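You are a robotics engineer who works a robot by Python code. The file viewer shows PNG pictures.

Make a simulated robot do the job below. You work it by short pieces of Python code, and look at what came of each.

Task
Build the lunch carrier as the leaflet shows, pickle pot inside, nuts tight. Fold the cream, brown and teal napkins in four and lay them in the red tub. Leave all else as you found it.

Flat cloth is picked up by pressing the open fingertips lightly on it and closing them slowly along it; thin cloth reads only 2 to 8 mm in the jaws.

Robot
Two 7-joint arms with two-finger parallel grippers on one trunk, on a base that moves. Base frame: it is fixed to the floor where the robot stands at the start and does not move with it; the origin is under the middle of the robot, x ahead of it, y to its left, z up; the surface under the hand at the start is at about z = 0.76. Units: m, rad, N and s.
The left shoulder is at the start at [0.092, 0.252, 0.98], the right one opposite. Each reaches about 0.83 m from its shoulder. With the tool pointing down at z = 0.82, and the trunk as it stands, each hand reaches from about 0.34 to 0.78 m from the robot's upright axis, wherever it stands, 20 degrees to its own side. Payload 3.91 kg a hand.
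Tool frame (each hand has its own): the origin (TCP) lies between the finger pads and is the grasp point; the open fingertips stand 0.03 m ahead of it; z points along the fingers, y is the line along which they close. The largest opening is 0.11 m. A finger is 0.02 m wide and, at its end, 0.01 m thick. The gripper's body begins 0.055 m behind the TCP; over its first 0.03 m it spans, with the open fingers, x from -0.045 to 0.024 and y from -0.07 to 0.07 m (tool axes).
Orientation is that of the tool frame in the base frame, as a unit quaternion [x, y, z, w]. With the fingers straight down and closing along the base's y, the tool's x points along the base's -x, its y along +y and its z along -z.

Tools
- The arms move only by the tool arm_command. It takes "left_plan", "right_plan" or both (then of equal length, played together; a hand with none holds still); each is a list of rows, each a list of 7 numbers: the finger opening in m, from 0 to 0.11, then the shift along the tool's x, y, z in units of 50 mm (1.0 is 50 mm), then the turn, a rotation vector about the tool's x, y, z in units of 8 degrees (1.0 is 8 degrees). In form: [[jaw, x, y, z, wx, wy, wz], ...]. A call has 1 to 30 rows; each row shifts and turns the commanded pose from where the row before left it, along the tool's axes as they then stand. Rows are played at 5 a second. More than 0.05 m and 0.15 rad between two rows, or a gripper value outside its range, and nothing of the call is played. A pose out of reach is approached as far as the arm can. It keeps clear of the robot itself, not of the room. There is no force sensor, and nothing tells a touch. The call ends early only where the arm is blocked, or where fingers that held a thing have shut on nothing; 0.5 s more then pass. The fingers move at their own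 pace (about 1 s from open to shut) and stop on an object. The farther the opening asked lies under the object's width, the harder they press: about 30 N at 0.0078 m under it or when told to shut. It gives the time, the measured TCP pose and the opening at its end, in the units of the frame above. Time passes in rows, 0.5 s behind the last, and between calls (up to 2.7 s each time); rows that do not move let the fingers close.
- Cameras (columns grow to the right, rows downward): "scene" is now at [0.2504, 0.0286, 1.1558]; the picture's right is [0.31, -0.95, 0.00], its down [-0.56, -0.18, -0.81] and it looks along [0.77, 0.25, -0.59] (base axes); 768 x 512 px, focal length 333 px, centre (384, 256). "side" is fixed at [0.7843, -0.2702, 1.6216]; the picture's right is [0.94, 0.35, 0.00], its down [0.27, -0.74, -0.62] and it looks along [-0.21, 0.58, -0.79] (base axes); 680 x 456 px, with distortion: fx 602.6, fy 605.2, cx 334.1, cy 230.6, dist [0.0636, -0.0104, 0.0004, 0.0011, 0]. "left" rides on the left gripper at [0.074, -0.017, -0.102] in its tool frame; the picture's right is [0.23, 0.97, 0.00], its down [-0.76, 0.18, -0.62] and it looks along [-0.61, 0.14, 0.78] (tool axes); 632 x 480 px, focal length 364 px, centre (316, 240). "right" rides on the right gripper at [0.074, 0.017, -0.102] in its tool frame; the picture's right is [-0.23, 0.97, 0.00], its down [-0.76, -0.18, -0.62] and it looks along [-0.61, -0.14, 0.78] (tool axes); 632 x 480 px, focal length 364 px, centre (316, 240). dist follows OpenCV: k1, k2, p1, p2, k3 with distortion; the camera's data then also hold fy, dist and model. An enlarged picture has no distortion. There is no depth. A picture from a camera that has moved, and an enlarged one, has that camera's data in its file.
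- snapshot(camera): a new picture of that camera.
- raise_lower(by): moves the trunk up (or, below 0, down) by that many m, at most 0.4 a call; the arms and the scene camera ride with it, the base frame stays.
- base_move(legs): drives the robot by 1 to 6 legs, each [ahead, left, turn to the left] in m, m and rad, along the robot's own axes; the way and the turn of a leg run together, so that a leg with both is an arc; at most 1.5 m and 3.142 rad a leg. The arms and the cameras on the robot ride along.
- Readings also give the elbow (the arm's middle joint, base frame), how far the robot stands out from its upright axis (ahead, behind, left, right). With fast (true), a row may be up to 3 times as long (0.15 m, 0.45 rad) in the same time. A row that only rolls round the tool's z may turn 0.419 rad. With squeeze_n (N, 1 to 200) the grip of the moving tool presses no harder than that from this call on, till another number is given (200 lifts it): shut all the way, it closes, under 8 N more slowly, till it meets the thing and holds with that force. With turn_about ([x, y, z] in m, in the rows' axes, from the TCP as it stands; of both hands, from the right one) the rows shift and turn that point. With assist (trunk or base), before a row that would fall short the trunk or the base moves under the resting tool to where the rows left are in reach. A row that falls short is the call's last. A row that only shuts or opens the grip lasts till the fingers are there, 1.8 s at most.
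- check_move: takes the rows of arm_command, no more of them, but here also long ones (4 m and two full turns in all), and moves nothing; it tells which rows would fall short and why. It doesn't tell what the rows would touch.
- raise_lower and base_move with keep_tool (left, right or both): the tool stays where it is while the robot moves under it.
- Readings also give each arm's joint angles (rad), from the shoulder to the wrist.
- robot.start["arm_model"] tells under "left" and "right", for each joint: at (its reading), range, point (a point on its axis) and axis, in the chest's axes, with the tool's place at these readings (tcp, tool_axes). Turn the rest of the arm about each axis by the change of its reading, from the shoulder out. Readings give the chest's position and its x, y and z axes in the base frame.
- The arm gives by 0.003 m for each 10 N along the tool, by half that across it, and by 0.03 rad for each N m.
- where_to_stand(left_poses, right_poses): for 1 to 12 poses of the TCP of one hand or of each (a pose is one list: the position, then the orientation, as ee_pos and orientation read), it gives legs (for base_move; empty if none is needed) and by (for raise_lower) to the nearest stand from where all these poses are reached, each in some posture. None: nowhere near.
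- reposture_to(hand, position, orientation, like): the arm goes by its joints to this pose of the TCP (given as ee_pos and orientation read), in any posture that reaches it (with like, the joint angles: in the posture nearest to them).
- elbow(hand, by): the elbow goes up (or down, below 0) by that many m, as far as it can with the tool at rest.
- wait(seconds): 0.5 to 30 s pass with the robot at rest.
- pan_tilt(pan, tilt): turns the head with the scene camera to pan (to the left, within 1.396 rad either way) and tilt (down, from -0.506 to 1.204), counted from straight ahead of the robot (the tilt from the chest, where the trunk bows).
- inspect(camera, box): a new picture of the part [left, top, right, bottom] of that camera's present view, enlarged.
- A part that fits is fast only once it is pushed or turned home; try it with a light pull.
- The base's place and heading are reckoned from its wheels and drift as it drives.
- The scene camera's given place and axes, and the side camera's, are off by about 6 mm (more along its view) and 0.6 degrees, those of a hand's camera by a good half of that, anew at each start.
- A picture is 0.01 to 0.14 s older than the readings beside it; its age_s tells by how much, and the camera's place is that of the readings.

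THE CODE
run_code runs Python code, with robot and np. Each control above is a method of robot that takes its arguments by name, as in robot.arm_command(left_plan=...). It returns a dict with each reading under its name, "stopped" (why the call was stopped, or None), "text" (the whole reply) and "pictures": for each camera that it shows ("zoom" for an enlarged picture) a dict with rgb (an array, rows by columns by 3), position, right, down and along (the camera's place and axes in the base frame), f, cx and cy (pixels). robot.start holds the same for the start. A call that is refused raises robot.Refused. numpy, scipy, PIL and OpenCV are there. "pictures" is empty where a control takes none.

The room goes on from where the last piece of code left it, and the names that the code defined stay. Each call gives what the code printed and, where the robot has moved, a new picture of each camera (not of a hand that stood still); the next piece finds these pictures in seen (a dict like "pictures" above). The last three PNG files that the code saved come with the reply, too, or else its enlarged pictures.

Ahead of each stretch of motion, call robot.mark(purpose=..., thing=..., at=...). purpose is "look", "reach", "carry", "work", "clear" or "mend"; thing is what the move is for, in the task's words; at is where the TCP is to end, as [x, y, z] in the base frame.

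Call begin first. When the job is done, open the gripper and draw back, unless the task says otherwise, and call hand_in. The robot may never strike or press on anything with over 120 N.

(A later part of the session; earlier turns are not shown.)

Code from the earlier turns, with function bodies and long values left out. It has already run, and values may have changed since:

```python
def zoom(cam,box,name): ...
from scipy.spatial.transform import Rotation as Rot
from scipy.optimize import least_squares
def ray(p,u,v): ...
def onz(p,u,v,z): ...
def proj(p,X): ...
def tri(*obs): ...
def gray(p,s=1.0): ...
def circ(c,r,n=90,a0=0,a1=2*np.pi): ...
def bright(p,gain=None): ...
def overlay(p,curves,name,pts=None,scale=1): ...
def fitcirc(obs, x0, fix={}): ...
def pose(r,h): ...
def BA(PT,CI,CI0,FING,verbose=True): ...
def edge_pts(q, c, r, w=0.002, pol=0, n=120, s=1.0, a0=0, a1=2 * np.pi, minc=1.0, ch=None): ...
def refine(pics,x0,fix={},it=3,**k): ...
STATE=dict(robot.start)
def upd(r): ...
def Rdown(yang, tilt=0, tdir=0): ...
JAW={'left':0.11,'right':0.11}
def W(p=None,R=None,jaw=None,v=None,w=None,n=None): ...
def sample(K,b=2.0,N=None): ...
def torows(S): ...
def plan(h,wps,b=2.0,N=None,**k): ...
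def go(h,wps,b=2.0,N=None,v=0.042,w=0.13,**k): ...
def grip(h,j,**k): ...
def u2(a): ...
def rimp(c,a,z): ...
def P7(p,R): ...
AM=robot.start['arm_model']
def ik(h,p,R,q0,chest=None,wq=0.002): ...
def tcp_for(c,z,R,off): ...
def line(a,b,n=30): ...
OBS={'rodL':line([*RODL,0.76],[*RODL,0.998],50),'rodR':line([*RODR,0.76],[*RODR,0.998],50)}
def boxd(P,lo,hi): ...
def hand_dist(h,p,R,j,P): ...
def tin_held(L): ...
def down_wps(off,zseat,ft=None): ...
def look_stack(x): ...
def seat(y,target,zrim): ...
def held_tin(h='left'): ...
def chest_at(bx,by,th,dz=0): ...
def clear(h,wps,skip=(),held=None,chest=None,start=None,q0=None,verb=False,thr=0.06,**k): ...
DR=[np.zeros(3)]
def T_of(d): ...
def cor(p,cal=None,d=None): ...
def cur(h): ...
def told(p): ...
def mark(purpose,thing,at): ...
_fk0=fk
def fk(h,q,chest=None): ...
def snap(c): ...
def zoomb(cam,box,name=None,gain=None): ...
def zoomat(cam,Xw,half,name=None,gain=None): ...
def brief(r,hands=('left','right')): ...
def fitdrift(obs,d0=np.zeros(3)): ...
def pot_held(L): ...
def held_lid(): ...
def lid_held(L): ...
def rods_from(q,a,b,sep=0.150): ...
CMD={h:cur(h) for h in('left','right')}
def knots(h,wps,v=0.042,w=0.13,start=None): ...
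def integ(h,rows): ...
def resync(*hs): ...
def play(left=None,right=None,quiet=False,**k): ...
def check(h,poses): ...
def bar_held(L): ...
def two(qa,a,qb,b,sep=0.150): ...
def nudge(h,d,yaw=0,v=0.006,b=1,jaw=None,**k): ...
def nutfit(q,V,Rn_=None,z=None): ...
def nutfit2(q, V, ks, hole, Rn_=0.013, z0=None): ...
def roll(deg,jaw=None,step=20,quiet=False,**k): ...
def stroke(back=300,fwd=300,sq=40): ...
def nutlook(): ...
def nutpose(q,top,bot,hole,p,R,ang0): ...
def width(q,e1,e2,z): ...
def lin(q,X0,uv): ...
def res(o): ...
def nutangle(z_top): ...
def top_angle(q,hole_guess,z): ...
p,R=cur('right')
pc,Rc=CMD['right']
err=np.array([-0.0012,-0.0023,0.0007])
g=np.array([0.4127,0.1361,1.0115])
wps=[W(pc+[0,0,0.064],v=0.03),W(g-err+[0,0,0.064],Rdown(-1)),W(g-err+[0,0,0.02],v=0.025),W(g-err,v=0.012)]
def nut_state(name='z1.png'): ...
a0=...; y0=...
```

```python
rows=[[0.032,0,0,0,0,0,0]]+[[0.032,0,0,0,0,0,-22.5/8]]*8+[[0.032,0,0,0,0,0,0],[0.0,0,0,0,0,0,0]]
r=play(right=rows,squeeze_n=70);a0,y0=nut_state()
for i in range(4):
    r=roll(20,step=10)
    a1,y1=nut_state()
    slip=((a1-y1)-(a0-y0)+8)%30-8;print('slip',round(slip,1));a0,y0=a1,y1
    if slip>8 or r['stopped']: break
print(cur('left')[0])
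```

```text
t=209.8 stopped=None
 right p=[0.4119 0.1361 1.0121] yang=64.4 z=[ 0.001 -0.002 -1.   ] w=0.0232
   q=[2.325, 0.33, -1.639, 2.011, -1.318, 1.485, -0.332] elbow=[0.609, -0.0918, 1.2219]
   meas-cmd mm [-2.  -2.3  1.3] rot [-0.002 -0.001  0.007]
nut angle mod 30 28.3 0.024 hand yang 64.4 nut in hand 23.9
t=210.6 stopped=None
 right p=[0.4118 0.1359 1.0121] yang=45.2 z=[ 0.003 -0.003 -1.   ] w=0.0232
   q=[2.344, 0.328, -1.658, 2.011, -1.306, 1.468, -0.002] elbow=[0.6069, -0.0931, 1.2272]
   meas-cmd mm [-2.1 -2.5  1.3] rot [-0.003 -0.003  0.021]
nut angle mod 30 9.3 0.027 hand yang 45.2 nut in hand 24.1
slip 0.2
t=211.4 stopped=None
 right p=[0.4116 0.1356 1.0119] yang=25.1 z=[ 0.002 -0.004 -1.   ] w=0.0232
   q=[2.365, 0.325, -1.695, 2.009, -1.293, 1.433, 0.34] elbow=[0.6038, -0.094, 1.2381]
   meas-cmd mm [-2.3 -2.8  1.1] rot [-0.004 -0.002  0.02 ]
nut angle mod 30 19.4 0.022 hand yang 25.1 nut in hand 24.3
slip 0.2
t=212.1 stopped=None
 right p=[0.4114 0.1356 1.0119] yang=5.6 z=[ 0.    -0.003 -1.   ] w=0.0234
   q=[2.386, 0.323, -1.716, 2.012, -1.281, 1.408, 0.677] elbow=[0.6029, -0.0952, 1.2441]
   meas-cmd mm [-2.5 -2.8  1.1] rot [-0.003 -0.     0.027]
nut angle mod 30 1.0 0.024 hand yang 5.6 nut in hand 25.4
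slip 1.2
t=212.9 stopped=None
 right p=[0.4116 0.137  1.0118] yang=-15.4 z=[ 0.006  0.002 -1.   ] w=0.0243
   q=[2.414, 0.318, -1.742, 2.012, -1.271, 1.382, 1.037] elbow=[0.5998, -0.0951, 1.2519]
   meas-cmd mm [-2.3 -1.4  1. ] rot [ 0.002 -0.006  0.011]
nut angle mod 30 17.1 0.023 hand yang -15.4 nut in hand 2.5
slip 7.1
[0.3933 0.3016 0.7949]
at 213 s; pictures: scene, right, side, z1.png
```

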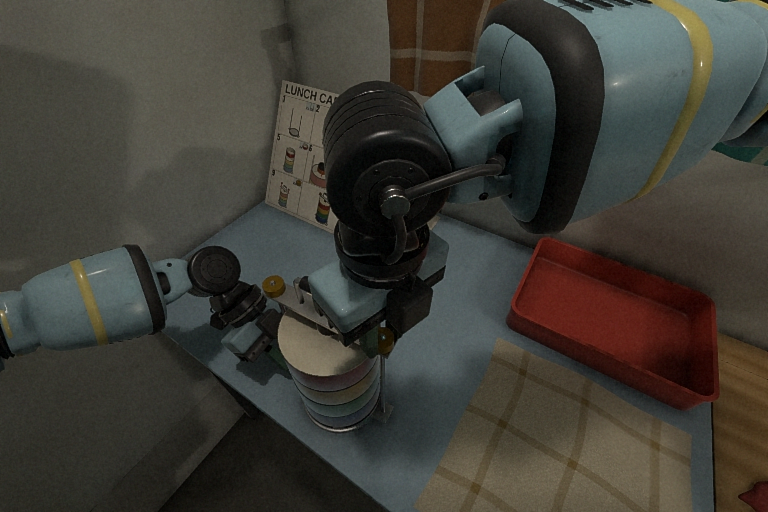

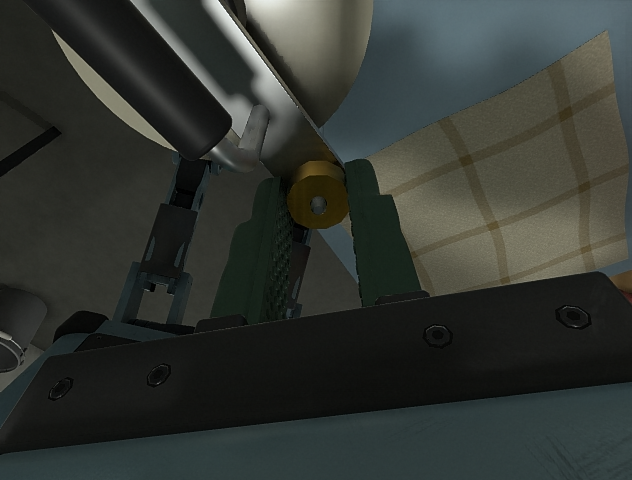

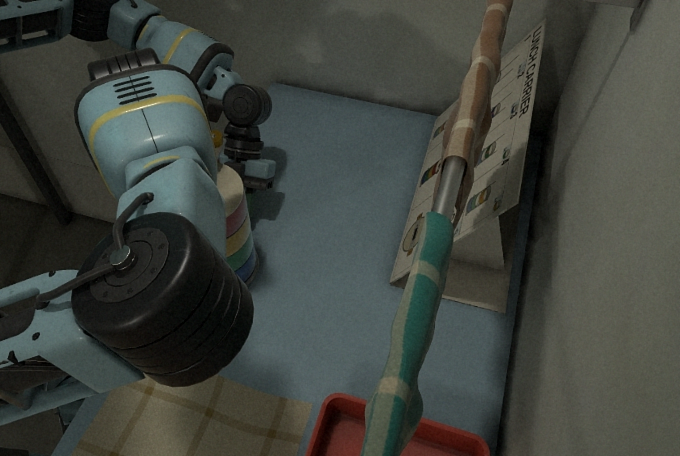

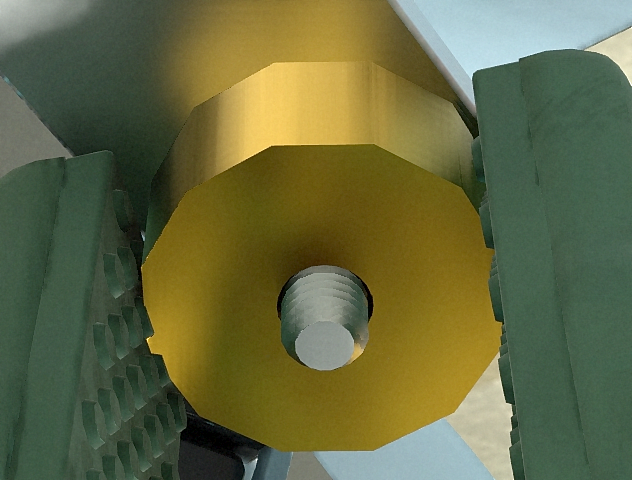

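```python
def Rpair(h,phi,tau=0,beta=0):
    R=Rdown(phi-90,beta,phi+180) if h=='left' else Rdown(phi+90,beta,phi)
    return Rot.from_rotvec(-np.r_[u2(phi),0]*np.radians(tau))*R
def pairpose(h,m,phi,sep,tau=0,beta=0,off=None):
    R=Rpair(h,phi,tau,beta);tip=np.array(m,float)+(1 if h=='left' else -1)*np.r_[u2(phi),0]*sep/2
    if off is not None: tip=tip+off[h]
    return tip-R.apply([0,0,0.03]),R
print(Rpair('left',90,60,0).apply([0,0,1]),Rpair('left',90,0,12).apply([0,0,1]),Rpair('right',90,0,12).apply([1,0,0]))
OBS.pop('table',None)
OBS['carrier']=np.concatenate([OBS.pop(k) for k in('stack','rodL','rodR','handle')]+[circ([0.4114,0.1334,0.994],0.014,12),circ([0.3935,0.2824,0.994],0.014,12)])
def chest_w(bx,by,th,dz=0):
    Rw,tw=T_of(DR[-1]);cp=np.array(STATE['chest position']);cR=np.array(STATE['chest axes']).T
    x0,y0,t0=STATE['robot x, y, heading'];Rz=Rot.from_euler('z',np.radians(th)-t0).as_matrix()
    return (Rz@(cp-[x0,y0,0])+[bx,by,dz],Rz@cR)
def ik_elbow(h,p,R,q0,chest,ez):
    m=AM[h];lo,hi=np.array(m['range']).T
    def res(q):
        a,B,pts,_=fk(h,q,chest)
        return np.r_[(a-p)*5,Rot.from_matrix(B.T@R.as_matrix()).as_rotvec(),0.002*(q-q0),0.3*(pts[3][2]-ez)]
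    return least_squares(res,np.clip(q0,lo+.03,hi-.03),bounds=(lo+.02,hi-.02)).x
def pairW(h,seq,off=None): return [W(*pairpose(h,*s[:5],off=off),**(s[5] if len(s)>5 else {})) for s in seq]
seq=[([0.49,-0.115,0.757],181,0.27,0,0),([0.49,-0.08,0.92],181,0.27,0,0),([0.49,-0.24,0.77],181,0.27,40,0),([0.49,-0.22,0.85],150,0.24,20,0),
     ([0.49,-0.165,0.82],91,0.12,0,12),([0.49,-0.165,0.757],91,0.11,0,12),([0.49,-0.165,0.92],91,0.11,10,12),([0.68,-0.12,0.98],92,0.11,60,12),([0.84,-0.105,0.9],92,0.11,60,12),([0.72,-0.105,0.775],92,0.11,15,12)]
for bx,by,th in[(0.05,-0.14,2),(0.08,-0.17,5)]:
    ch=chest_w(bx,by,th);print(bx,by,th)
    for h,q0,ez in(('left',np.array([2.3,0.7,-2.0,2.0,1.3,-1.2,1.2]),1.22),('right',np.array([2.1,0.5,-1.9,1.2,-1.5,1.2,0.9]),1.14)):
        w=pairW(h,seq);q=ik_elbow(h,w[0]['p'],w[0]['R'],q0,ch,ez);print(h,np.round(q,2),fk(h,q,ch)[2][3])
        for a,b in zip(w[:-1],w[1:]):
            q=clear(h,[b],chest=ch,start=(a['p'],a['R'],0.02),q0=q)
```

```text
[ 0.866  0.    -0.5  ] [-0.     -0.2079 -0.9781] [-0.     -0.9781 -0.2079]
0.05 -0.14 2
left [ 2.36 -0.15 -2.38  2.08  1.45 -0.67  2.13] [0.4263 0.0597 1.2196]
6 rows {} q end [ 2.7   0.18 -2.11  2.3   1.89 -0.88  1.8 ] ik err 0.000
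8 rows {} q end [ 1.58 -0.38 -1.75  1.31  1.27 -1.99  1.76] ik err 0.030
7 rows {'carrier': (0.022, 'arm', 7)} q end [ 1.85 -0.09 -1.68  1.88  1.31 -1.89  1.41] ik err 0.030
11 rows {'carrier': (-0.034, 'arm', 11)} q end [ 1.82  0.42 -1.63  1.86  1.37 -1.28 -0.14] ik err 0.000
4 rows {'carrier': (-0.066, 'arm', 4)} q end [ 1.73  0.39 -1.7   1.77  1.27 -1.19 -0.17] ik err 0.000
6 rows {'carrier': (-0.066, 'arm', 0)} q end [ 1.99  0.43 -1.54  2.03  1.37 -1.39  0.  ] ik err 0.000
9 rows {'carrier': (0.021, 'arm', 0)} q end [ 2.    0.52 -1.68  1.94  0.43 -1.18  0.02] ik err 0.000
6 rows {'carrier': (-0.018, 'arm', 6)} q end [ 1.89  0.27 -1.73  1.13  0.49 -0.65 -0.17] ik err 0.000
8 rows {'tub': (0.012, 'body', 8), 'carrier': (-0.038, 'arm', 8)} q end [ 1.82  0.24 -1.68  1.03  1.42 -0.99 -0.77] ik err 0.000
right [ 2.11 -0.13 -2.38  1.   -0.98  0.96  0.93] [ 0.4523 -0.3103  1.1394]
6 rows {'hang': (0.034, 'cam', 6), 'tub': (0.019, 'body', 0)} q end [ 2.39 -0.14 -2.23  1.04 -0.87  1.21  0.94] ik err 0.000
8 rows {'hang': (0.034, 'cam', 0), 'tub': (0.032, 'f', 5)} q end [ 1.9   0.62 -1.98  1.34 -0.78  0.71  0.24] ik err 0.000
7 rows {'tub': (0.035, 'body', 0)} q end [ 2.54  0.51 -2.55  1.83 -1.18  0.47  1.48] ik err 0.000
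10 rows {} q end [ 2.54  0.31 -2.55  2.   -1.24  0.48  2.85] ik err 0.000
4 rows {} q end [ 2.36  0.28 -2.55  1.91 -1.45  0.44  2.98] ik err 0.000
6 rows {} q end [ 2.86  0.3  -2.55  2.18 -1.26  0.46  2.98] ik err 0.002
9 rows {} q end [ 1.81  0.56 -1.45  1.96 -2.75  1.24  2.98] ik err 0.021
6 rows {} q end [ 1.76  0.27 -1.5   1.13 -2.71  0.71  2.79] ik err 0.000
8 rows {'tub': (0.012, 'f', 8)} q end [ 1.71  0.21 -1.46  1.   -1.91  1.1   2.36] ik err 0.000
0.08 -0.17 5
left [ 2.36 -0.15 -2.39  2.18  1.32 -0.69  2.23] [0.4455 0.0507 1.2196]
6 rows {} q end [ 2.73  0.2  -2.11  2.4   1.85 -0.85  1.83] ik err 0.000
8 rows {} q end [ 1.59 -0.38 -1.81  1.42  1.33 -1.99  1.84] ik err 0.024
7 rows {'carrier': (0.03, 'arm', 7)} q end [ 1.85 -0.07 -1.71  2.01  1.32 -1.89  1.48] ik err 0.024
11 rows {'carrier': (-0.026, 'arm', 11)} q end [ 1.85  0.46 -1.68  1.96  1.37 -1.25 -0.13] ik err 0.000
4 rows {'carrier': (-0.058, 'arm', 4)} q end [ 1.75  0.42 -1.75  1.87  1.26 -1.17 -0.15] ik err 0.000
6 rows {'carrier': (-0.058, 'arm', 0)} q end [ 2.02  0.47 -1.57  2.14  1.38 -1.37  0.02] ik err 0.000
9 rows {'carrier': (0.024, 'arm', 9)} q end [ 2.01  0.56 -1.7   2.04  0.42 -1.18  0.03] ik err 0.000
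6 rows {'carrier': (-0.014, 'arm', 6)} q end [ 1.9   0.33 -1.75  1.27  0.45 -0.67 -0.13] ik err 0.000
8 rows {'tub': (0.012, 'body', 8), 'carrier': (-0.027, 'arm', 8)} q end [ 1.85  0.29 -1.75  1.17  1.43 -0.96 -0.72] ik err 0.000
right [ 2.1  -0.05 -2.26  1.16 -1.18  0.98  1.15] [ 0.4963 -0.3411  1.1397]
6 rows {'hang': (0.034, 'cam', 6), 'tub': (0.019, 'body', 0)} q end [ 2.37 -0.06 -2.1   1.18 -1.03  1.23  1.13] ik err 0.000
8 rows {'hang': (0.034, 'cam', 0), 'tub': (0.032, 'f', 5)} q end [ 1.87  0.72 -1.93  1.55 -1.    0.62  0.47] ik err 0.000
7 rows {'tub': (0.035, 'body', 0)} q end [ 2.45  0.67 -2.36  1.99 -1.57  0.64  1.84] ik err 0.000
10 rows {} q end [ 2.56  0.28 -2.55  2.08 -1.28  0.45  2.98] ik err 0.004
4 rows {} q end [ 2.37  0.26 -2.55  1.96 -1.38  0.43  2.98] ik err 0.008
6 rows {} q end [ 2.92  0.23 -2.55  2.24 -1.14  0.42  2.98] ik err 0.010
9 rows {} q end [ 1.71  0.54 -1.36  2.07 -2.82  1.41  2.98] ik err 0.037
6 rows {} q end [ 1.69  0.33 -1.41  1.32 -2.83  0.88  2.84] ik err 0.000
8 rows {'tub': (0.012, 'f', 8)} q end [ 1.63  0.28 -1.37  1.21 -2.06  1.19  2.52] ik err 0.000
at 213 s; pictures: none, as the robot has not moved
```

```python
ps=snap('scene'); pd=snap('side')
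from PIL import Image
Image.fromarray(ps['rgb']).resize((1536,1024),Image.LANCZOS).save('/tmp/a_scene.png')
Image.fromarray(pd['rgb']).resize((1360,912),Image.LANCZOS).save('/tmp/a_side.png')
```

```text
at 213 s; pictures: a_scene.png, a_side.png
```

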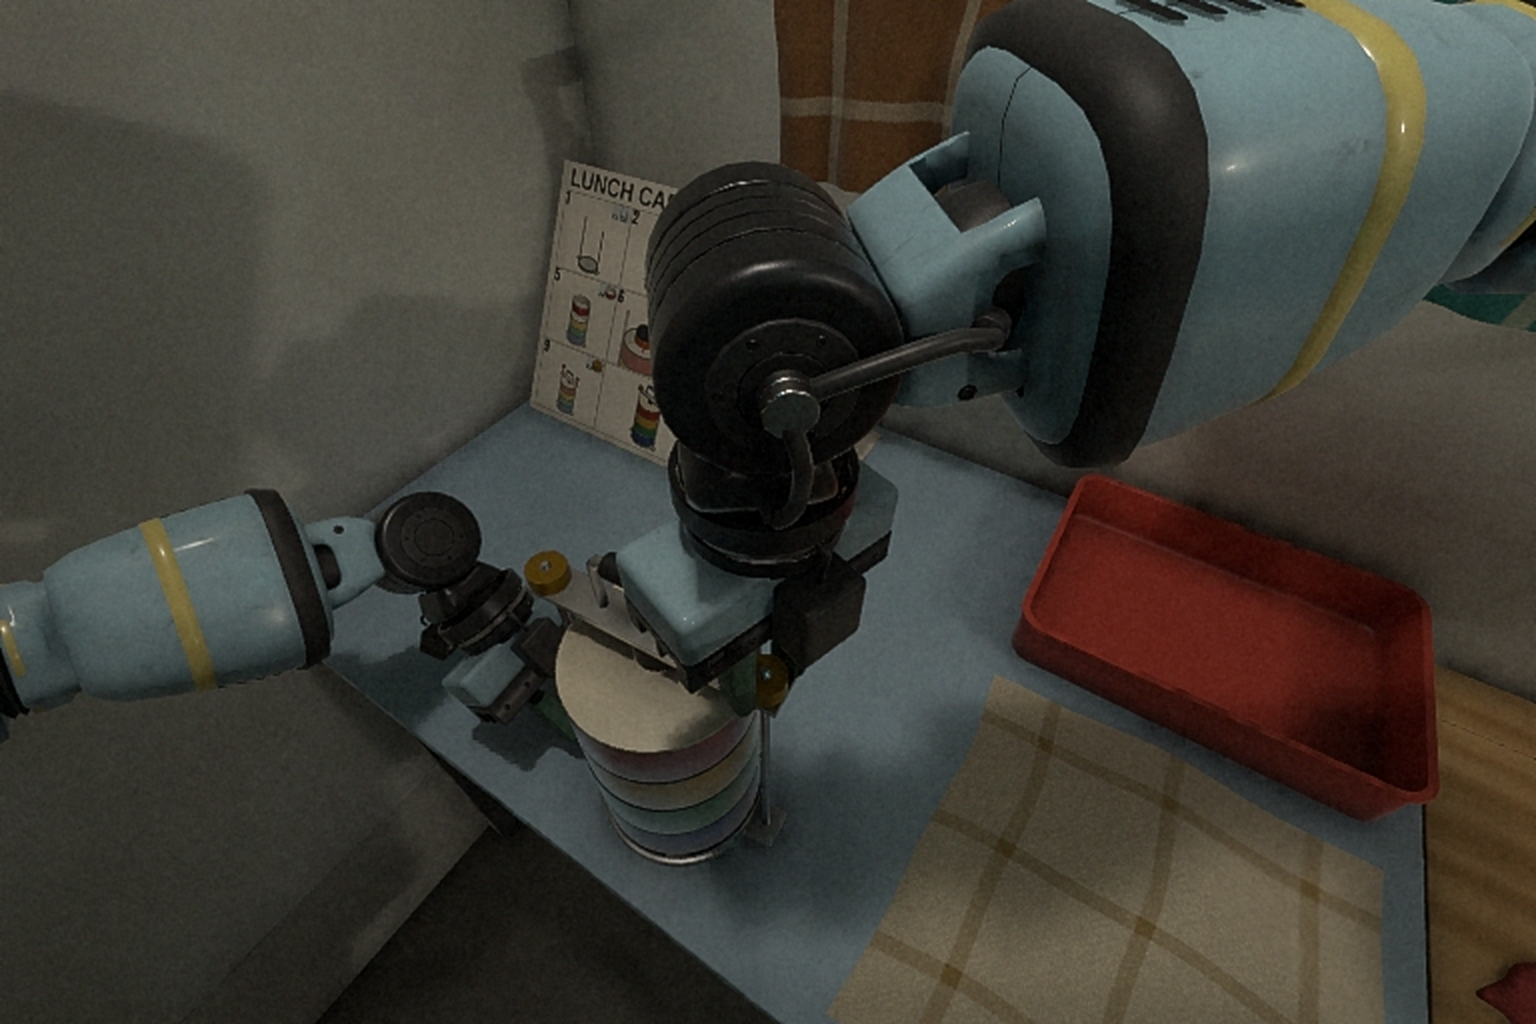

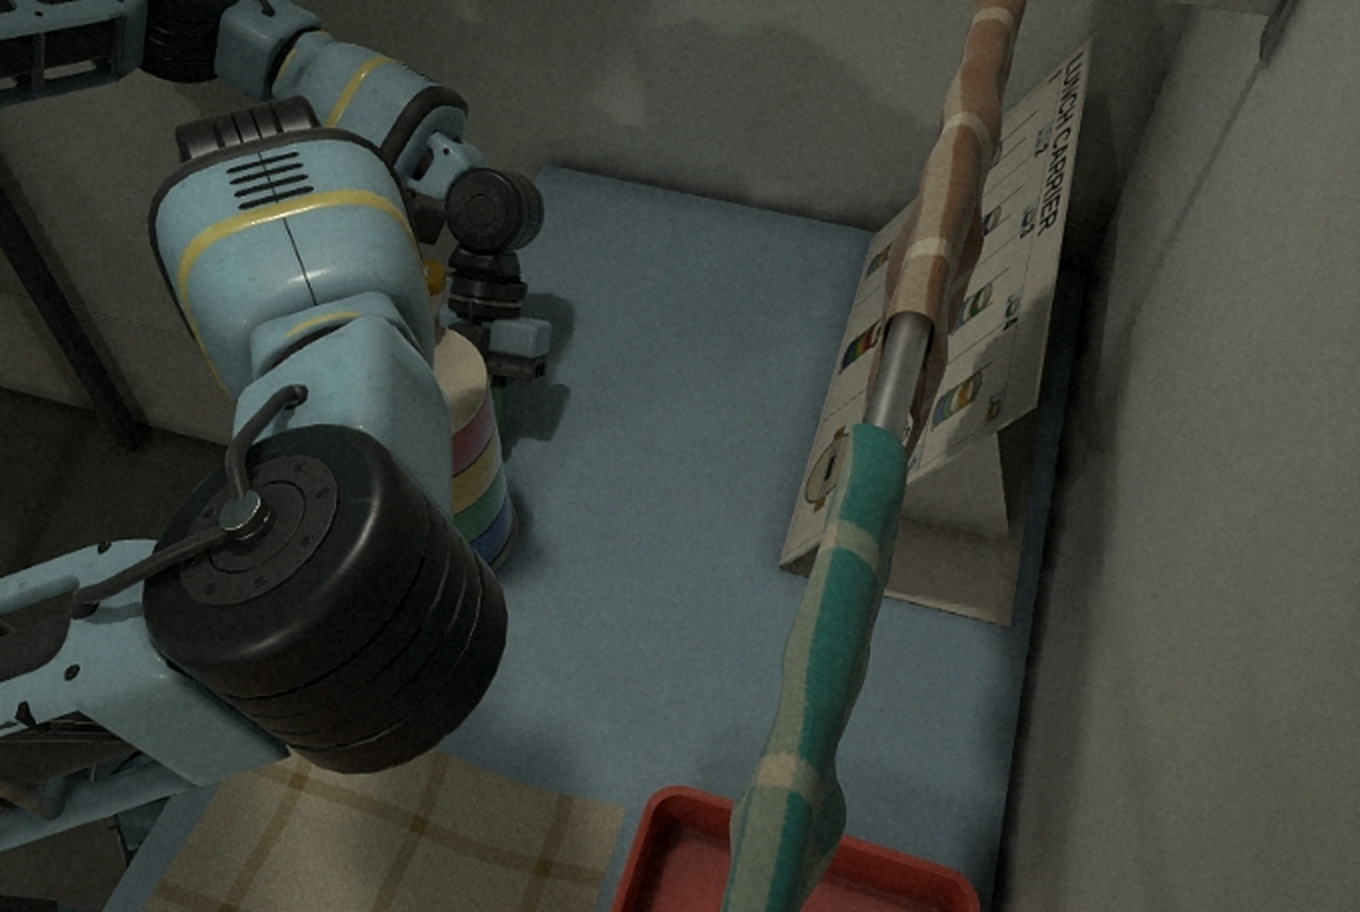

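```python
import time
print(robot.start['chest position'],robot.start['chest axes'],robot.start['trunk travel left (down, up)'],robot.start['stands out'])
print(AM['left']['range'],AM['right']['range'])
for h in('left','right'):
    a,B,pts,_=fk(h,np.array(STATE[h+'_joint angles']))
    print(h,np.round(a,3));print(np.round(pts,3))
    print(np.round(np.linalg.norm(np.diff(np.vstack([pts,a]),axis=0),axis=1),3))
print({k:(len(v),np.round(v.min(0),3),np.round(v.max(0),3)) for k,v in OBS.items()})
```

```text
[0.0758, 0.0001, 0.9925] [[0.8008, 0.0, -0.599], [0.0, 1.0, 0.0], [0.599, 0.0, 0.8008]] [-0.239, 0.275] [0.52, 0.32, 0.62, 0.41]
[[-1.15192, 2.96706], [-0.40143, 2.56563], [-2.56563, 2.56563], [0.03491, 2.51327], [-2.86234, 2.86234], [-2.00713, 2.00713], [-3.00197, 3.00197]] [[-1.15192, 2.96706], [-0.40143, 2.56563], [-2.56563, 2.56563], [0.03491, 2.51327], [-2.86234, 2.86234], [-2.00713, 2.00713], [-3.00197, 3.00197]]
left [0.393 0.302 0.794]
[[ 0.039  0.09   1.137]
 [-0.006  0.143  1.137]
 [ 0.015  0.238  1.114]
 [ 0.092  0.451  1.051]
 [ 0.186  0.462  1.012]
 [ 0.379  0.422  0.94 ]
 [ 0.383  0.387  0.898]]
[0.07  0.1   0.235 0.103 0.209 0.055 0.135]
right [0.412 0.137 1.012]
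[[ 0.274 -0.187  1.137]
 [ 0.32  -0.241  1.137]
 [ 0.407 -0.208  1.172]
 [ 0.601 -0.102  1.251]
 [ 0.554 -0.011  1.242]
 [ 0.411  0.137  1.202]
 [ 0.412  0.137  1.147]]
[0.07  0.1   0.235 0.103 0.209 0.055 0.135]
{'leaflet': (225, array([0.655, 0.276, 0.756]), array([0.849, 0.699, 1.025])), 'hang': (400, array([ 0.74, -0.27,  1.1 ]), array([0.763, 0.37 , 1.275])), 'wallL': (902, array([-0.3  ,  0.704,  0.75 ]), array([0.9  , 0.746, 1.4  ])), 'tub': (120, array([ 0.659, -0.255,  0.828]), array([0.89 , 0.051, 0.828])), 'wallB': (902, array([ 0.886, -0.4  ,  0.75 ]), array([0.924, 0.7  , 1.4  ])), 'carrier': (314, array([0.341, 0.119, 0.76 ]), array([0.465, 0.296, 1.034]))}
at 213 s; pictures: none, as the robot has not moved
```

```python
p0=robot.start['pictures']
print(p0.keys())
Image.fromarray(bright(p0['scene'])).resize((1536,1024),Image.LANCZOS).save('/tmp/s0.png')
Image.fromarray(bright(p0['right'])).resize((1264,960),Image.LANCZOS).save('/tmp/r0.png')
import glob,os
fs=sorted(glob.glob('/tmp/*.png')+glob.glob('*.png'),key=os.path.getmtime);print(fs)
```

```text
dict_keys(['scene', 'right', 'left', 'side'])
['z2.png', 'z3.png', 'z1.png', '/tmp/a_scene.png', '/tmp/a_side.png', '/tmp/s0.png', '/tmp/r0.png']
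at 213 s; pictures: s0.png, r0.png
```

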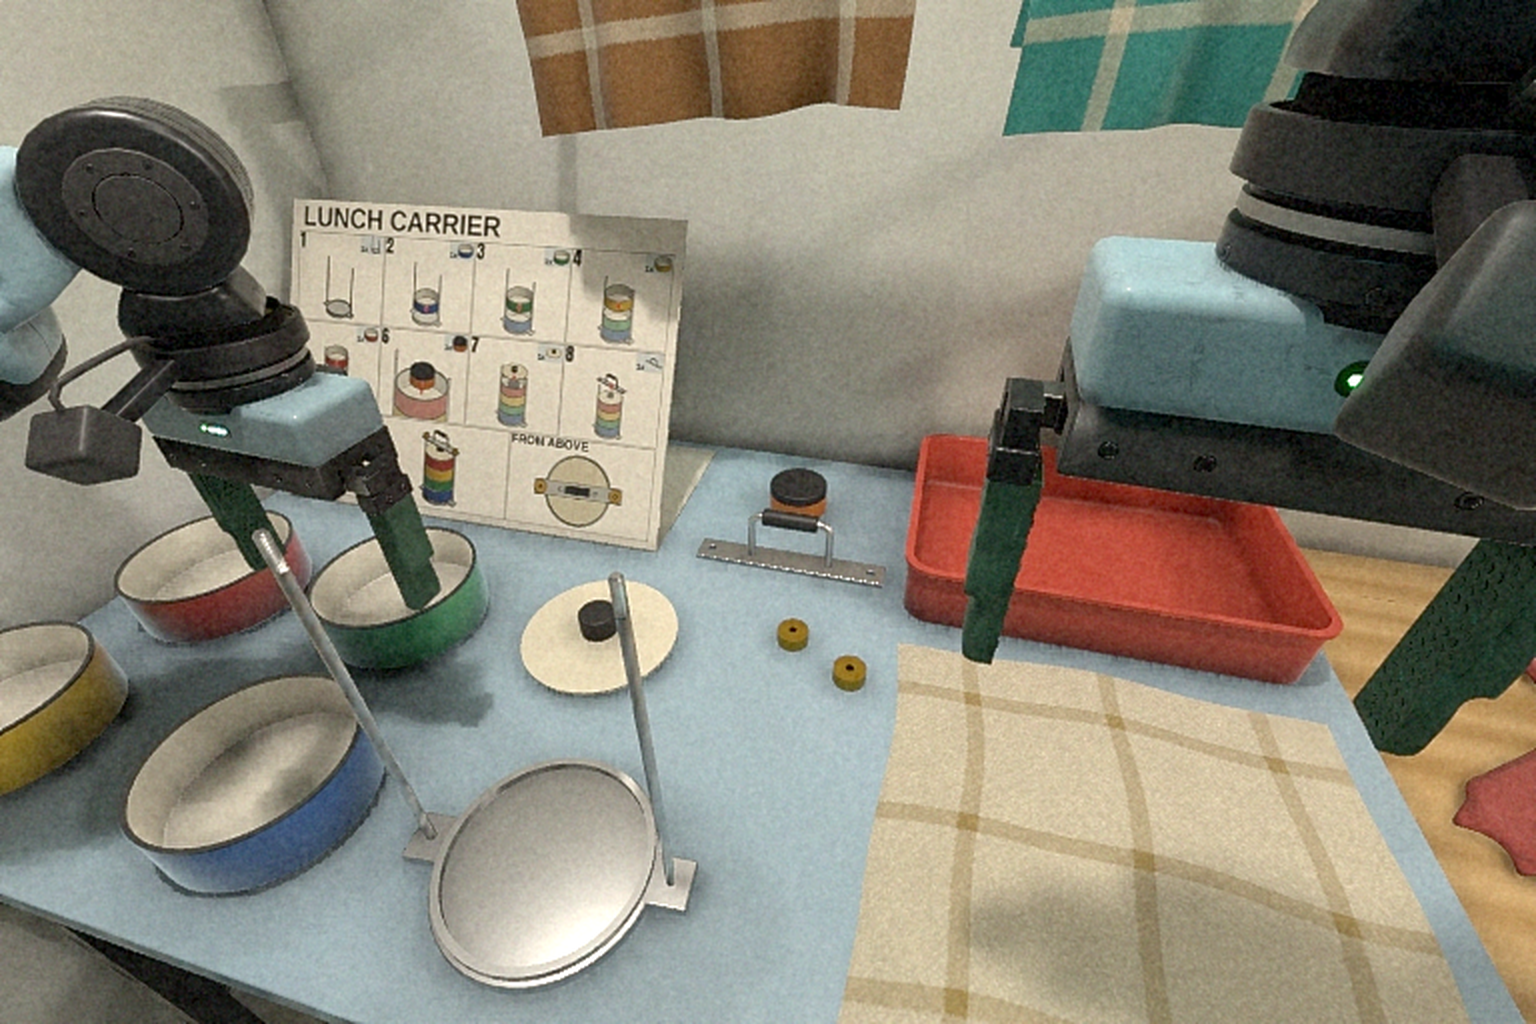

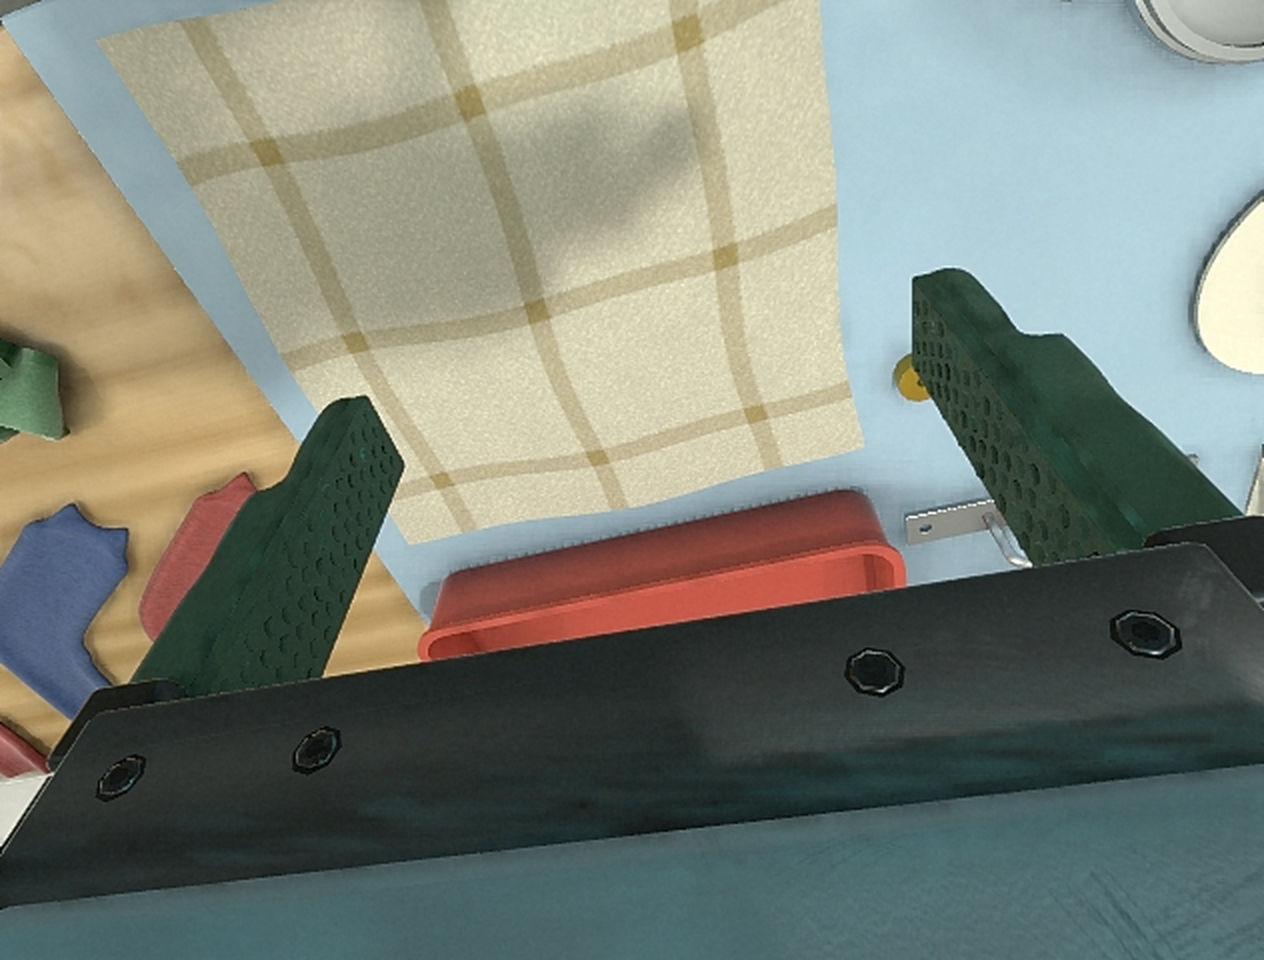

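```python
print(AM['left'].keys())
def rod(a,t):
    K=np.array([[0,-a[2],a[1]],[a[2],0,-a[0]],[-a[1],a[0],0]]);return np.eye(3)+np.sin(t)*K+(1-np.cos(t))*K@K
_M={h:dict(at=np.array(AM[h]['at']),pt=np.array(AM[h]['point']),ax=np.array(AM[h]['axis'])/np.linalg.norm(AM[h]['axis'],axis=1)[:,None],lo=np.array(AM[h]['range'])[:,0],hi=np.array(AM[h]['range'])[:,1]) for h in AM if h in('left','right')}
for h in _M:
    a,B,_,_=_fk0(h,_M[h]['at'],(np.zeros(3),np.eye(3)));_M[h]['tcp']=a;_M[h]['B']=B
def ffk(h,q,ch):
    m=_M[h];R=ch[1].copy();t=np.array(ch[0],float);P=[];A=[]
    for i in range(7):
        p=R@m['pt'][i]+t;P.append(p);A.append(R@m['ax'][i])
        R=R@rod(m['ax'][i],q[i]-m['at'][i]);t=p-R@m['pt'][i]
    return R@m['tcp']+t,R@m['B'],np.array(P),np.array(A)
def fik(h,p,Rm,q,ch,it=12,ez=None):
    m=_M[h];q=q.copy();lo=m['lo']+.03;hi=m['hi']-.03
    for k in range(it):
        a,B,P,A=ffk(h,q,ch);E=Rm@B.T
        w=0.5*np.array([E[2,1]-E[1,2],E[0,2]-E[2,0],E[1,0]-E[0,1]]);s=np.linalg.norm(w)
        if s>1e-9: w=w/s*np.arctan2(s,(np.trace(E)-1)/2)
        e=np.r_[(p-a)*4,w];J=np.vstack([np.cross(A,a-P).T*4,A.T])
        if ez is not None:
            Je=np.zeros(7);Je[:3]=np.cross(A[:3],P[3]-P[:3])[:,2];J=np.vstack([J,Je]);e=np.r_[e,ez-P[3,2]]
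        if np.linalg.norm(e)<2e-4: break
        free=np.ones(7,bool)
        for _ in range(3):
            Jf=J*free;dq=Jf.T@np.linalg.solve(Jf@Jf.T+(1e-3 if ez is None else 3e-4)*np.eye(len(e)),e)
            bad=((q<=lo+1e-6)&(dq<0))|((q>=hi-1e-6)&(dq>0))
            if not (bad&free).any(): break
            free&=~bad
        mx=np.abs(dq).max()
        q=np.clip(q+dq*min(1,0.4/max(mx,1e-9)),lo,hi)
    a,B,P,A=ffk(h,q,ch)
    return q,np.linalg.norm(p-a),np.arccos(np.clip((np.trace(Rm@B.T)-1)/2,-1,1)),P
ch=chest_w(0.05,-0.2,10);q=np.array(robot.start['left_joint angles'])
t=time.time();print(fik('left',np.array([.5,0,.8]),Rdown(180).as_matrix(),q,ch,40,1.15)[:3],time.time()-t)
print(robot.start['left_joint angles'],robot.start['right_joint angles'],Rdown(180).apply([1,0,0]),Rdown(90).apply([1,0,0]),Rpair('left',90).apply([1,0,0]))
```

```text
dict_keys(['at', 'range', 'point', 'axis', 'slides', 'tcp', 'tool_axes'])
(array([ 2.1314,  0.4061, -2.1488,  1.7465,  1.5647, -1.0237,  2.7099]), np.float64(4.9306211485312674e-06), np.float64(0.0)) 0.005899906158447266
[2.663, 1.196, -1.723, 1.923, 1.815, -1.761, 0.735] [2.702, 0.387, -1.461, 1.778, -1.063, 1.758, -1.677] [-0. -1.  0.] [-1.  0.  0.] [0. 1. 0.]
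at 213 s; pictures: none, as the robot has not moved
```

```python
ZT=0.756
def RP(h,phi,tau,beta,cam):
    # beta: body leaned outward along the pair line; tau: fingers point to azimuth phi-90 ; cam 'o'/'i'
    R=Rpair(h,phi,tau,beta)
    return R if cam=='o' else R*Rot.from_euler('z',np.pi)
def PP(h,m,phi,sep,tau,beta,cam,off=None):
    if not np.isscalar(beta): beta=beta[0 if h=='left' else 1]
    R=RP(h,phi,tau,beta,cam);tip=np.array(m,float)+(1 if h=='left' else -1)*np.r_[u2(phi),0]*sep/2
    if off is not None: tip=tip+off[h]
    return tip-R.apply([0,0,0.03]),R
print(np.round(RP('left',90,30,0,'o').apply([0,0,1]),2),np.round(RP('left',90,0,30,'o').apply([0,0,1]),2),np.round(RP('right',90,0,30,'o').apply([0,0,1]),2))
ch=chest_w(0.05,-0.22,5)
for h,q0 in(('left',np.array(STATE['left_joint angles'])),('right',np.array(STATE['right_joint angles']))):
  for cam in 'oi':
    for phi in(45,90,135,180):
        p,R=PP(h,[.49,-.11,ZT],phi,0.11 if phi<100 else .24,0,15 if cam=='o' else 25,cam)
        best=None
        for j7 in(-2,0,2):
            q=q0.copy();q[6]=j7
            q,e,ea,P=fik(h,p,R.as_matrix(),q,ch,80,1.12)
            if best is None or e+ea<best[1]+best[2]-1e-3: best=(q,e,ea,P)
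        print(h,cam,phi,np.round(best[0],2),round(best[1],3),round(best[2],2),'elbow',np.round(best[3][3],2),'wrist',np.round(best[3][5],2))
```

```text
[ 0.5   0.   -0.87] [-0.   -0.5  -0.87] [ 0.    0.5  -0.87]
left o 45 [ 2.03  0.41 -2.09  1.5   1.91 -1.02 -1.52] 0.0 0.0 elbow [0.4  0.18 1.12] wrist [ 0.57 -0.03  0.97]
left o 90 [ 2.03  0.62 -2.09  1.86  1.53 -0.83 -0.46] 0.0 0.0 elbow [0.36 0.24 1.12] wrist [0.49 0.   0.97]
left o 135 [ 2.04  0.79 -2.22  2.29  0.89 -0.92  0.86] 0.0 0.0 elbow [0.33 0.28 1.12] wrist [0.36 0.02 0.97]
left o 180 [ 2.04  0.28 -2.23  2.31  0.85 -1.23  2.15] 0.0 0.0 elbow [0.41 0.14 1.12] wrist [ 0.31 -0.11  0.97]
left i 45 [ 2.04  0.38 -2.16  1.37 -0.92  1.02 -1.78] 0.0 0.0 elbow [0.4  0.17 1.12] wrist [ 0.59 -0.01  0.96]
left i 90 [ 2.04  0.69 -2.14  1.84  1.71 -0.65  2.46] 0.0 0.0 elbow [0.35 0.26 1.12] wrist [0.49 0.04 0.96]
left i 135 [ 2.05  0.86 -2.32  2.34  0.59 -0.78 -2.13] 0.0 0.0 elbow [0.3  0.3  1.12] wrist [0.34 0.04 0.96]
left i 180 [ 2.05  0.18 -2.33  2.37  0.64 -1.36 -0.77] 0.0 0.0 elbow [0.42 0.11 1.12] wrist [ 0.28 -0.11  0.96]
right o 45 [ 2.03  0.14 -2.1   1.91 -2.05  0.98 -1.86] 0.0 0.0 elbow [ 0.47 -0.45  1.12] wrist [ 0.41 -0.19  0.97]
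right o 90 [ 2.09  0.22 -2.16  1.79 -1.74  0.74 -2.97] 0.005 0.04 elbow [ 0.47 -0.48  1.14] wrist [ 0.48 -0.22  0.97]
right o 135 [ 2.04  0.17 -2.13  1.26 -1.08  0.97  1.75] 0.0 0.0 elbow [ 0.47 -0.46  1.12] wrist [ 0.62 -0.24  0.97]
right o 180 [ 1.93 -0.37 -2.54  0.42 -0.54  1.31  0.68] 0.011 0.03 elbow [ 0.43 -0.3   1.08] wrist [ 0.65 -0.12  0.97]
right i 45 [ 2.04  0.16 -2.17  2.02 -2.37  0.95  1.53] 0.0 0.0 elbow [ 0.47 -0.46  1.12] wrist [ 0.39 -0.21  0.96]
right i 90 [ 2.04  0.34 -2.14  1.81 -1.74  0.58  0.05] 0.0 0.0 elbow [ 0.47 -0.52  1.12] wrist [ 0.49 -0.26  0.96]
right i 135 [ 2.04  0.16 -2.23  1.15 -0.73  0.96 -1.68] 0.0 0.0 elbow [ 0.47 -0.46  1.12] wrist [ 0.64 -0.26  0.96]
right i 180 [ 1.88 -0.37 -2.54  0.3  -0.46  1.45 -2.53] 0.03 0.09 elbow [ 0.42 -0.3   1.06] wrist [ 0.67 -0.13  0.97]
at 213 s; pictures: none, as the robot has not moved
```

```python
CAR0=OBS['carrier'].copy()
def car_at(c,rot=0):
    P=CAR0-[0.403,0.209,0];return Rot.from_euler('z',np.radians(rot)).apply(P)+[c[0],c[1],0]
def handpts(h,p,R,j):
    s=-1 if h=='left' else 1;L=[]
    for x in(-.047,-.01,.026):
        for y in(-.07,-.035,0,.035,.07):
            for z in(-.105,-.08,-.055): L.append([x,y,z])
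    for x in(-.011,.011):
        for y in(-j/2-.012,j/2+.012):
            for z in(-.03,0,.03): L.append([x,y,z])
    L=np.array(L);r=np.zeros(len(L))
    S=np.array([[.082,s*.018,-.112],[0,0,-.12],[0,0,-.155],[0,0,-.19]]);rs=np.array([.028,.052,.052,.052])
    return R.apply(np.vstack([L,S]))+p,np.r_[r,rs]
def segd(P,a,b):
    t=np.clip((P-a)@(b-a)/((b-a)@(b-a)),0,1);return np.linalg.norm(P-a-t[:,None]*(b-a),axis=1)
def sim2(S,q0,ch,obs=None,verb=0,thr=0.04,skip=()):
    obs=obs or OBS;q={h:np.array(q0[h]) for h in S};out={};n=len(next(iter(S.values())))
    def rec(k,v,i,part=''):
        if k not in out or v<out[k][0]: out[k]=(round(float(v),3),i,part)
    for i in range(n):
        PT={}
        for h in S:
            p,R,j=S[h][i];qn,e,ea,P=fik(h,p,R.as_matrix(),q[h],ch);rec(h[0]+'step',-np.abs(qn-q[h]).max(),i);q[h]=qn;PT[h]=P
            rec(h[0]+'err',-max(e,ea*.1),i);mg=np.minimum(qn-_M[h]['lo'],_M[h]['hi']-qn);rec(h[0]+'marg',mg.min(),i,'j%d'%(mg.argmin()+1))
            for nm,O in obs.items():
                if nm in skip: continue
                d,part=hand_dist(h,p,R,j,O)
                for a,b,rr in((P[5],P[3],0.06),(P[3],P[1],0.07)):
                    d2=segd(O,a,b).min()-rr
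                    if d2<d: d,part=d2,'arm'
                rec(h[0]+':'+nm,d,i,part)
            hp,hr=handpts(h,p,R,j);k=np.r_[0:45,57:61];rec(h[0]+':table',(hp[k,2]-hr[k]).min()-ZT,i)
        if len(S)==2:
            for h,o in(('left','right'),('right','left')):
                hp,hr=handpts(h,*S[h][i]);p,R,j=S[o][i]
                d=min(hand_dist(o,p,R,j,hp[:57])[0],min(hand_dist(o,p,R,j,hp[k:k+1])[0]-hr[k] for k in range(57,61)))
                rec('hh',d,i);rec('ha',(segd(hp,PT[o][5],PT[o][3])-hr).min()-.06,i)
        if verb and (i%verb==0 or i==n-1): print(i,*[f"{h[0]} {np.round(S[h][i][0],2)} q{np.round(q[h],1)} el{np.round(PT[h][3],2)}" for h in S])
    print(n-1,'rows',{k:v for k,v in out.items() if (k[1:]=='err' and v[0]<-0.002) or (k[1:]=='marg' and v[0]<0.2) or (k[1:]=='step' and v[0]<-0.4) or (k[1:] not in('err','marg','step') and v[0]<thr)})
    return q
CAM={'left':'o','right':'i'}
def pairS(seq,start=None,off=None,b=2.0,v=0.042,w=0.13,N=None):
    # seq items: (m,phi,sep,tau,beta,dict(jaw,v,w,n)); common timing for both hands
    K={}
    for h in('left','right'):
        wp=[W(*PP(h,*s[:5],CAM[h],off),**(s[5] if len(s)>5 else {})) if not isinstance(s,dict) else s[h] for s in seq]
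        K[h]=list(knots(h,wp,v,w,None if start is None else start[h]))
    dT=np.maximum(np.diff(K['left'][0]),np.diff(K['right'][0]));T=np.r_[0,np.cumsum(dT)]
    return {h:sample((T,*K[h][1:]),b,N) for h in K}
def U3(a): return np.r_[u2(a),0]
def zz(z): return np.array([0,0,z])
def seq_cream(c,f1):
    c=np.r_[c,ZT];d=U3(f1-90);c0=np.array([.493,-.116,ZT])
    return [(c0,91,.24,0,10),(c0+zz(.17),91,.24,10,10),(c+.125*d+zz(.125),f1,.24,20,10),(c+.08*d+zz(.12),f1,.24,20,10),(c-.075*d+zz(.01),f1,.24,25,10),(c-.11*d+zz(.06),f1,.24,25,10)]
def seq_f2(c,f2):
    c=np.r_[c,ZT]
    return [(c+zz(.07),f2,.11,0,20),(c,f2,.11,0,20),(c+zz(.16),f2,.11,10,20),([.64,-.1,.975],92,.11,50,20),([.84,-.1,.975],92,.11,62,20),([.85,-.1,.9],92,.11,50,20),([.72,-.1,.80],92,.11,20,20),([.70,-.1,.9],92,.11,35,20),([.6,-.1,.95],92,.2,50,10)]
def seq_rail(m,c,f1):
    c=np.r_[c,ZT];d=U3(f1-90);m=np.array(m)
    return [(m+[-.12,0,-.06],92,.23,115,5),(m,92,.23,125,5),(m+[-.12,0,.0],92,.23,110,5),([.54,m[1]*.7,1.15],92,.25,75,5),(c-.1*d+zz(.33),f1,.26,35,5),(c-.1*d+zz(.27),f1,.26,30,5),(c+.09*d+zz(.14),f1,.26,20,5),(c-.07*d+zz(.01),f1,.26,25,5),(c-.11*d+zz(.06),f1,.24,25,10)]
obs=dict(OBS);obs['carrier']=car_at((.54,.57))
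def trial(st,c,f1,ez=1.14,verb=0):
    ch=chest_w(*st);f2=f1-90 if f1>100 else f1+90
    s0=([.493,-.116,.9],91,.24,0,10);start={h:(*PP(h,*s0,CAM[h]),.04) for h in CAM};q={}
    for h in CAM:
        qq=np.array(STATE[h+'_joint angles']);qq[6]=0;q[h]=fik(h,start[h][0],start[h][1].as_matrix(),qq,ch,80,ez)[0]
    for nm,sq in(('cream',seq_cream(c,f1)),('f2',seq_f2(c,f2)),('brown',seq_rail([.76,.223,1.13],c,f1)),('f2',seq_f2(c,f2)),('teal',seq_rail([.765,-.115,1.13],c,f1)),('f2',seq_f2(c,f2))):
        S=pairS(sq,start);print(nm,end=' ');q=sim2(S,q,ch,obs,verb);start={h:S[h][-1] for h in S}
for f1 in(135,45,90):
    print('--',f1);trial((0.07,-0.05,2),(.48,-.07),f1)
```

```text
-- 135
cream 23 rows {'lmarg': (0.032, 23, 'j6')}
f2 44 rows {'lmarg': (0.032, 0, 'j6'), 'l:hang': (0.01, 32, 'body'), 'l:tub': (0.013, 39, 'f'), 'rmarg': (0.053, 19, 'j4'), 'r:hang': (0.01, 32, 'body'), 'r:tub': (0.012, 39, 'f'), 'hh': (0.031, 10, '')}
brown 45 rows {'lstep': (-0.427, 20, ''), 'lerr': (-0.057, 23, ''), 'lmarg': (0.03, 27, 'j4'), 'l:hang': (0.0, 13, 'f'), 'l:carrier': (0.031, 10, 'cam'), 'rstep': (-0.699, 3, ''), 'rerr': (-0.035, 12, ''), 'rmarg': (0.03, 16, 'j2'), 'r:hang': (0.0, 13, 'f')}
f2 44 rows {'lmarg': (0.108, 0, 'j2'), 'l:hang': (0.01, 32, 'body'), 'l:tub': (0.013, 39, 'f'), 'rstep': (-0.515, 40, ''), 'rmarg': (0.053, 19, 'j4'), 'r:hang': (0.01, 32, 'body'), 'r:tub': (0.012, 39, 'f'), 'hh': (0.031, 10, '')}
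teal 43 rows {'lerr': (-0.004, 21, ''), 'lmarg': (0.03, 21, 'j4'), 'l:hang': (0.0, 13, 'f'), 'rstep': (-1.855, 5, ''), 'rerr': (-0.06, 20, ''), 'rmarg': (0.03, 26, 'j4'), 'r:hang': (0.0, 13, 'f')}
f2 44 rows {'lmarg': (0.061, 0, 'j2'), 'l:hang': (0.01, 32, 'body'), 'l:tub': (0.013, 39, 'f'), 'rmarg': (0.03, 13, 'j6'), 'r:hang': (0.01, 32, 'body'), 'r:tub': (0.012, 39, 'f'), 'hh': (0.031, 10, '')}
-- 45
cream 23 rows {'rerr': (-0.007, 17, ''), 'rmarg': (0.03, 18, 'j4')}
f2 44 rows {'l:hang': (0.01, 32, 'body'), 'l:tub': (0.014, 39, 'f'), 'rmarg': (0.03, 0, 'j6'), 'r:hang': (0.01, 32, 'body'), 'r:tub': (0.013, 39, 'f'), 'hh': (0.023, 10, '')}
brown 43 rows {'lstep': (-0.414, 20, ''), 'lerr': (-0.028, 20, ''), 'lmarg': (0.03, 25, 'j4'), 'l:hang': (0.0, 13, 'f'), 'l:carrier': (0.029, 10, 'cam'), 'rerr': (-0.035, 12, ''), 'rmarg': (0.03, 37, 'j4'), 'r:hang': (0.0, 13, 'f')}
f2 44 rows {'l:hang': (0.01, 32, 'body'), 'l:tub': (0.014, 39, 'f'), 'rmarg': (0.063, 0, 'j6'), 'r:hang': (0.01, 32, 'body'), 'r:tub': (0.013, 39, 'f'), 'hh': (0.023, 10, '')}
teal 43 rows {'lerr': (-0.012, 22, ''), 'lmarg': (0.03, 24, 'j4'), 'l:hang': (0.0, 13, 'f'), 'rstep': (-2.486, 24, ''), 'rerr': (-0.119, 23, ''), 'rmarg': (0.03, 37, 'j4'), 'r:hang': (0.0, 13, 'f')}
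f2 44 rows {'l:hang': (0.01, 32, 'body'), 'l:tub': (0.014, 39, 'f'), 'rstep': (-0.425, 40, ''), 'rmarg': (0.084, 4, 'j4'), 'r:hang': (0.01, 32, 'body'), 'r:tub': (0.013, 39, 'f'), 'hh': (0.023, 10, '')}
-- 90
cream 20 rows {'lerr': (-0.03, 20, ''), 'lmarg': (0.03, 20, 'j4'), 'rerr': (-0.062, 20, ''), 'rmarg': (0.03, 20, 'j4')}
f2 49 rows {'lerr': (-0.03, 0, ''), 'lmarg': (0.03, 4, 'j4'), 'l:hang': (0.01, 37, 'body'), 'l:tub': (0.014, 44, 'f'), 'rerr': (-0.062, 0, ''), 'rmarg': (0.03, 4, 'j4'), 'r:hang': (0.01, 37, 'body'), 'r:tub': (0.013, 44, 'f'), 'hh': (0.013, 26, '')}
brown 42 rows {'lstep': (-0.43, 20, ''), 'lerr': (-0.051, 24, ''), 'lmarg': (0.03, 42, 'j4'), 'l:hang': (0.0, 13, 'f'), 'l:carrier': (0.031, 10, 'cam'), 'rstep': (-1.048, 3, ''), 'rerr': (-0.062, 42, ''), 'rmarg': (0.03, 42, 'j4'), 'r:hang': (0.0, 13, 'f')}
f2 49 rows {'lerr': (-0.03, 0, ''), 'lmarg': (0.03, 4, 'j4'), 'l:hang': (0.01, 37, 'body'), 'l:tub': (0.014, 44, 'f'), 'rerr': (-0.062, 0, ''), 'rmarg': (0.03, 4, 'j4'), 'r:hang': (0.01, 37, 'body'), 'r:tub': (0.013, 44, 'f'), 'hh': (0.013, 26, '')}
teal 40 rows {'lerr': (-0.032, 27, ''), 'lmarg': (0.03, 40, 'j4'), 'l:hang': (0.0, 13, 'f'), 'rstep': (-1.81, 22, ''), 'rerr': (-0.075, 21, ''), 'rmarg': (0.03, 40, 'j4'), 'r:hang': (0.0, 13, 'f')}
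f2 49 rows {'lerr': (-0.03, 0, ''), 'lmarg': (0.03, 4, 'j4'), 'l:hang': (0.01, 37, 'body'), 'l:tub': (0.014, 44, 'f'), 'rerr': (-0.062, 0, ''), 'rmarg': (0.03, 4, 'j4'), 'r:hang': (0.01, 37, 'body'), 'r:tub': (0.013, 44, 'f'), 'hh': (0.013, 26, '')}
at 213 s; pictures: none, as the robot has not moved
```

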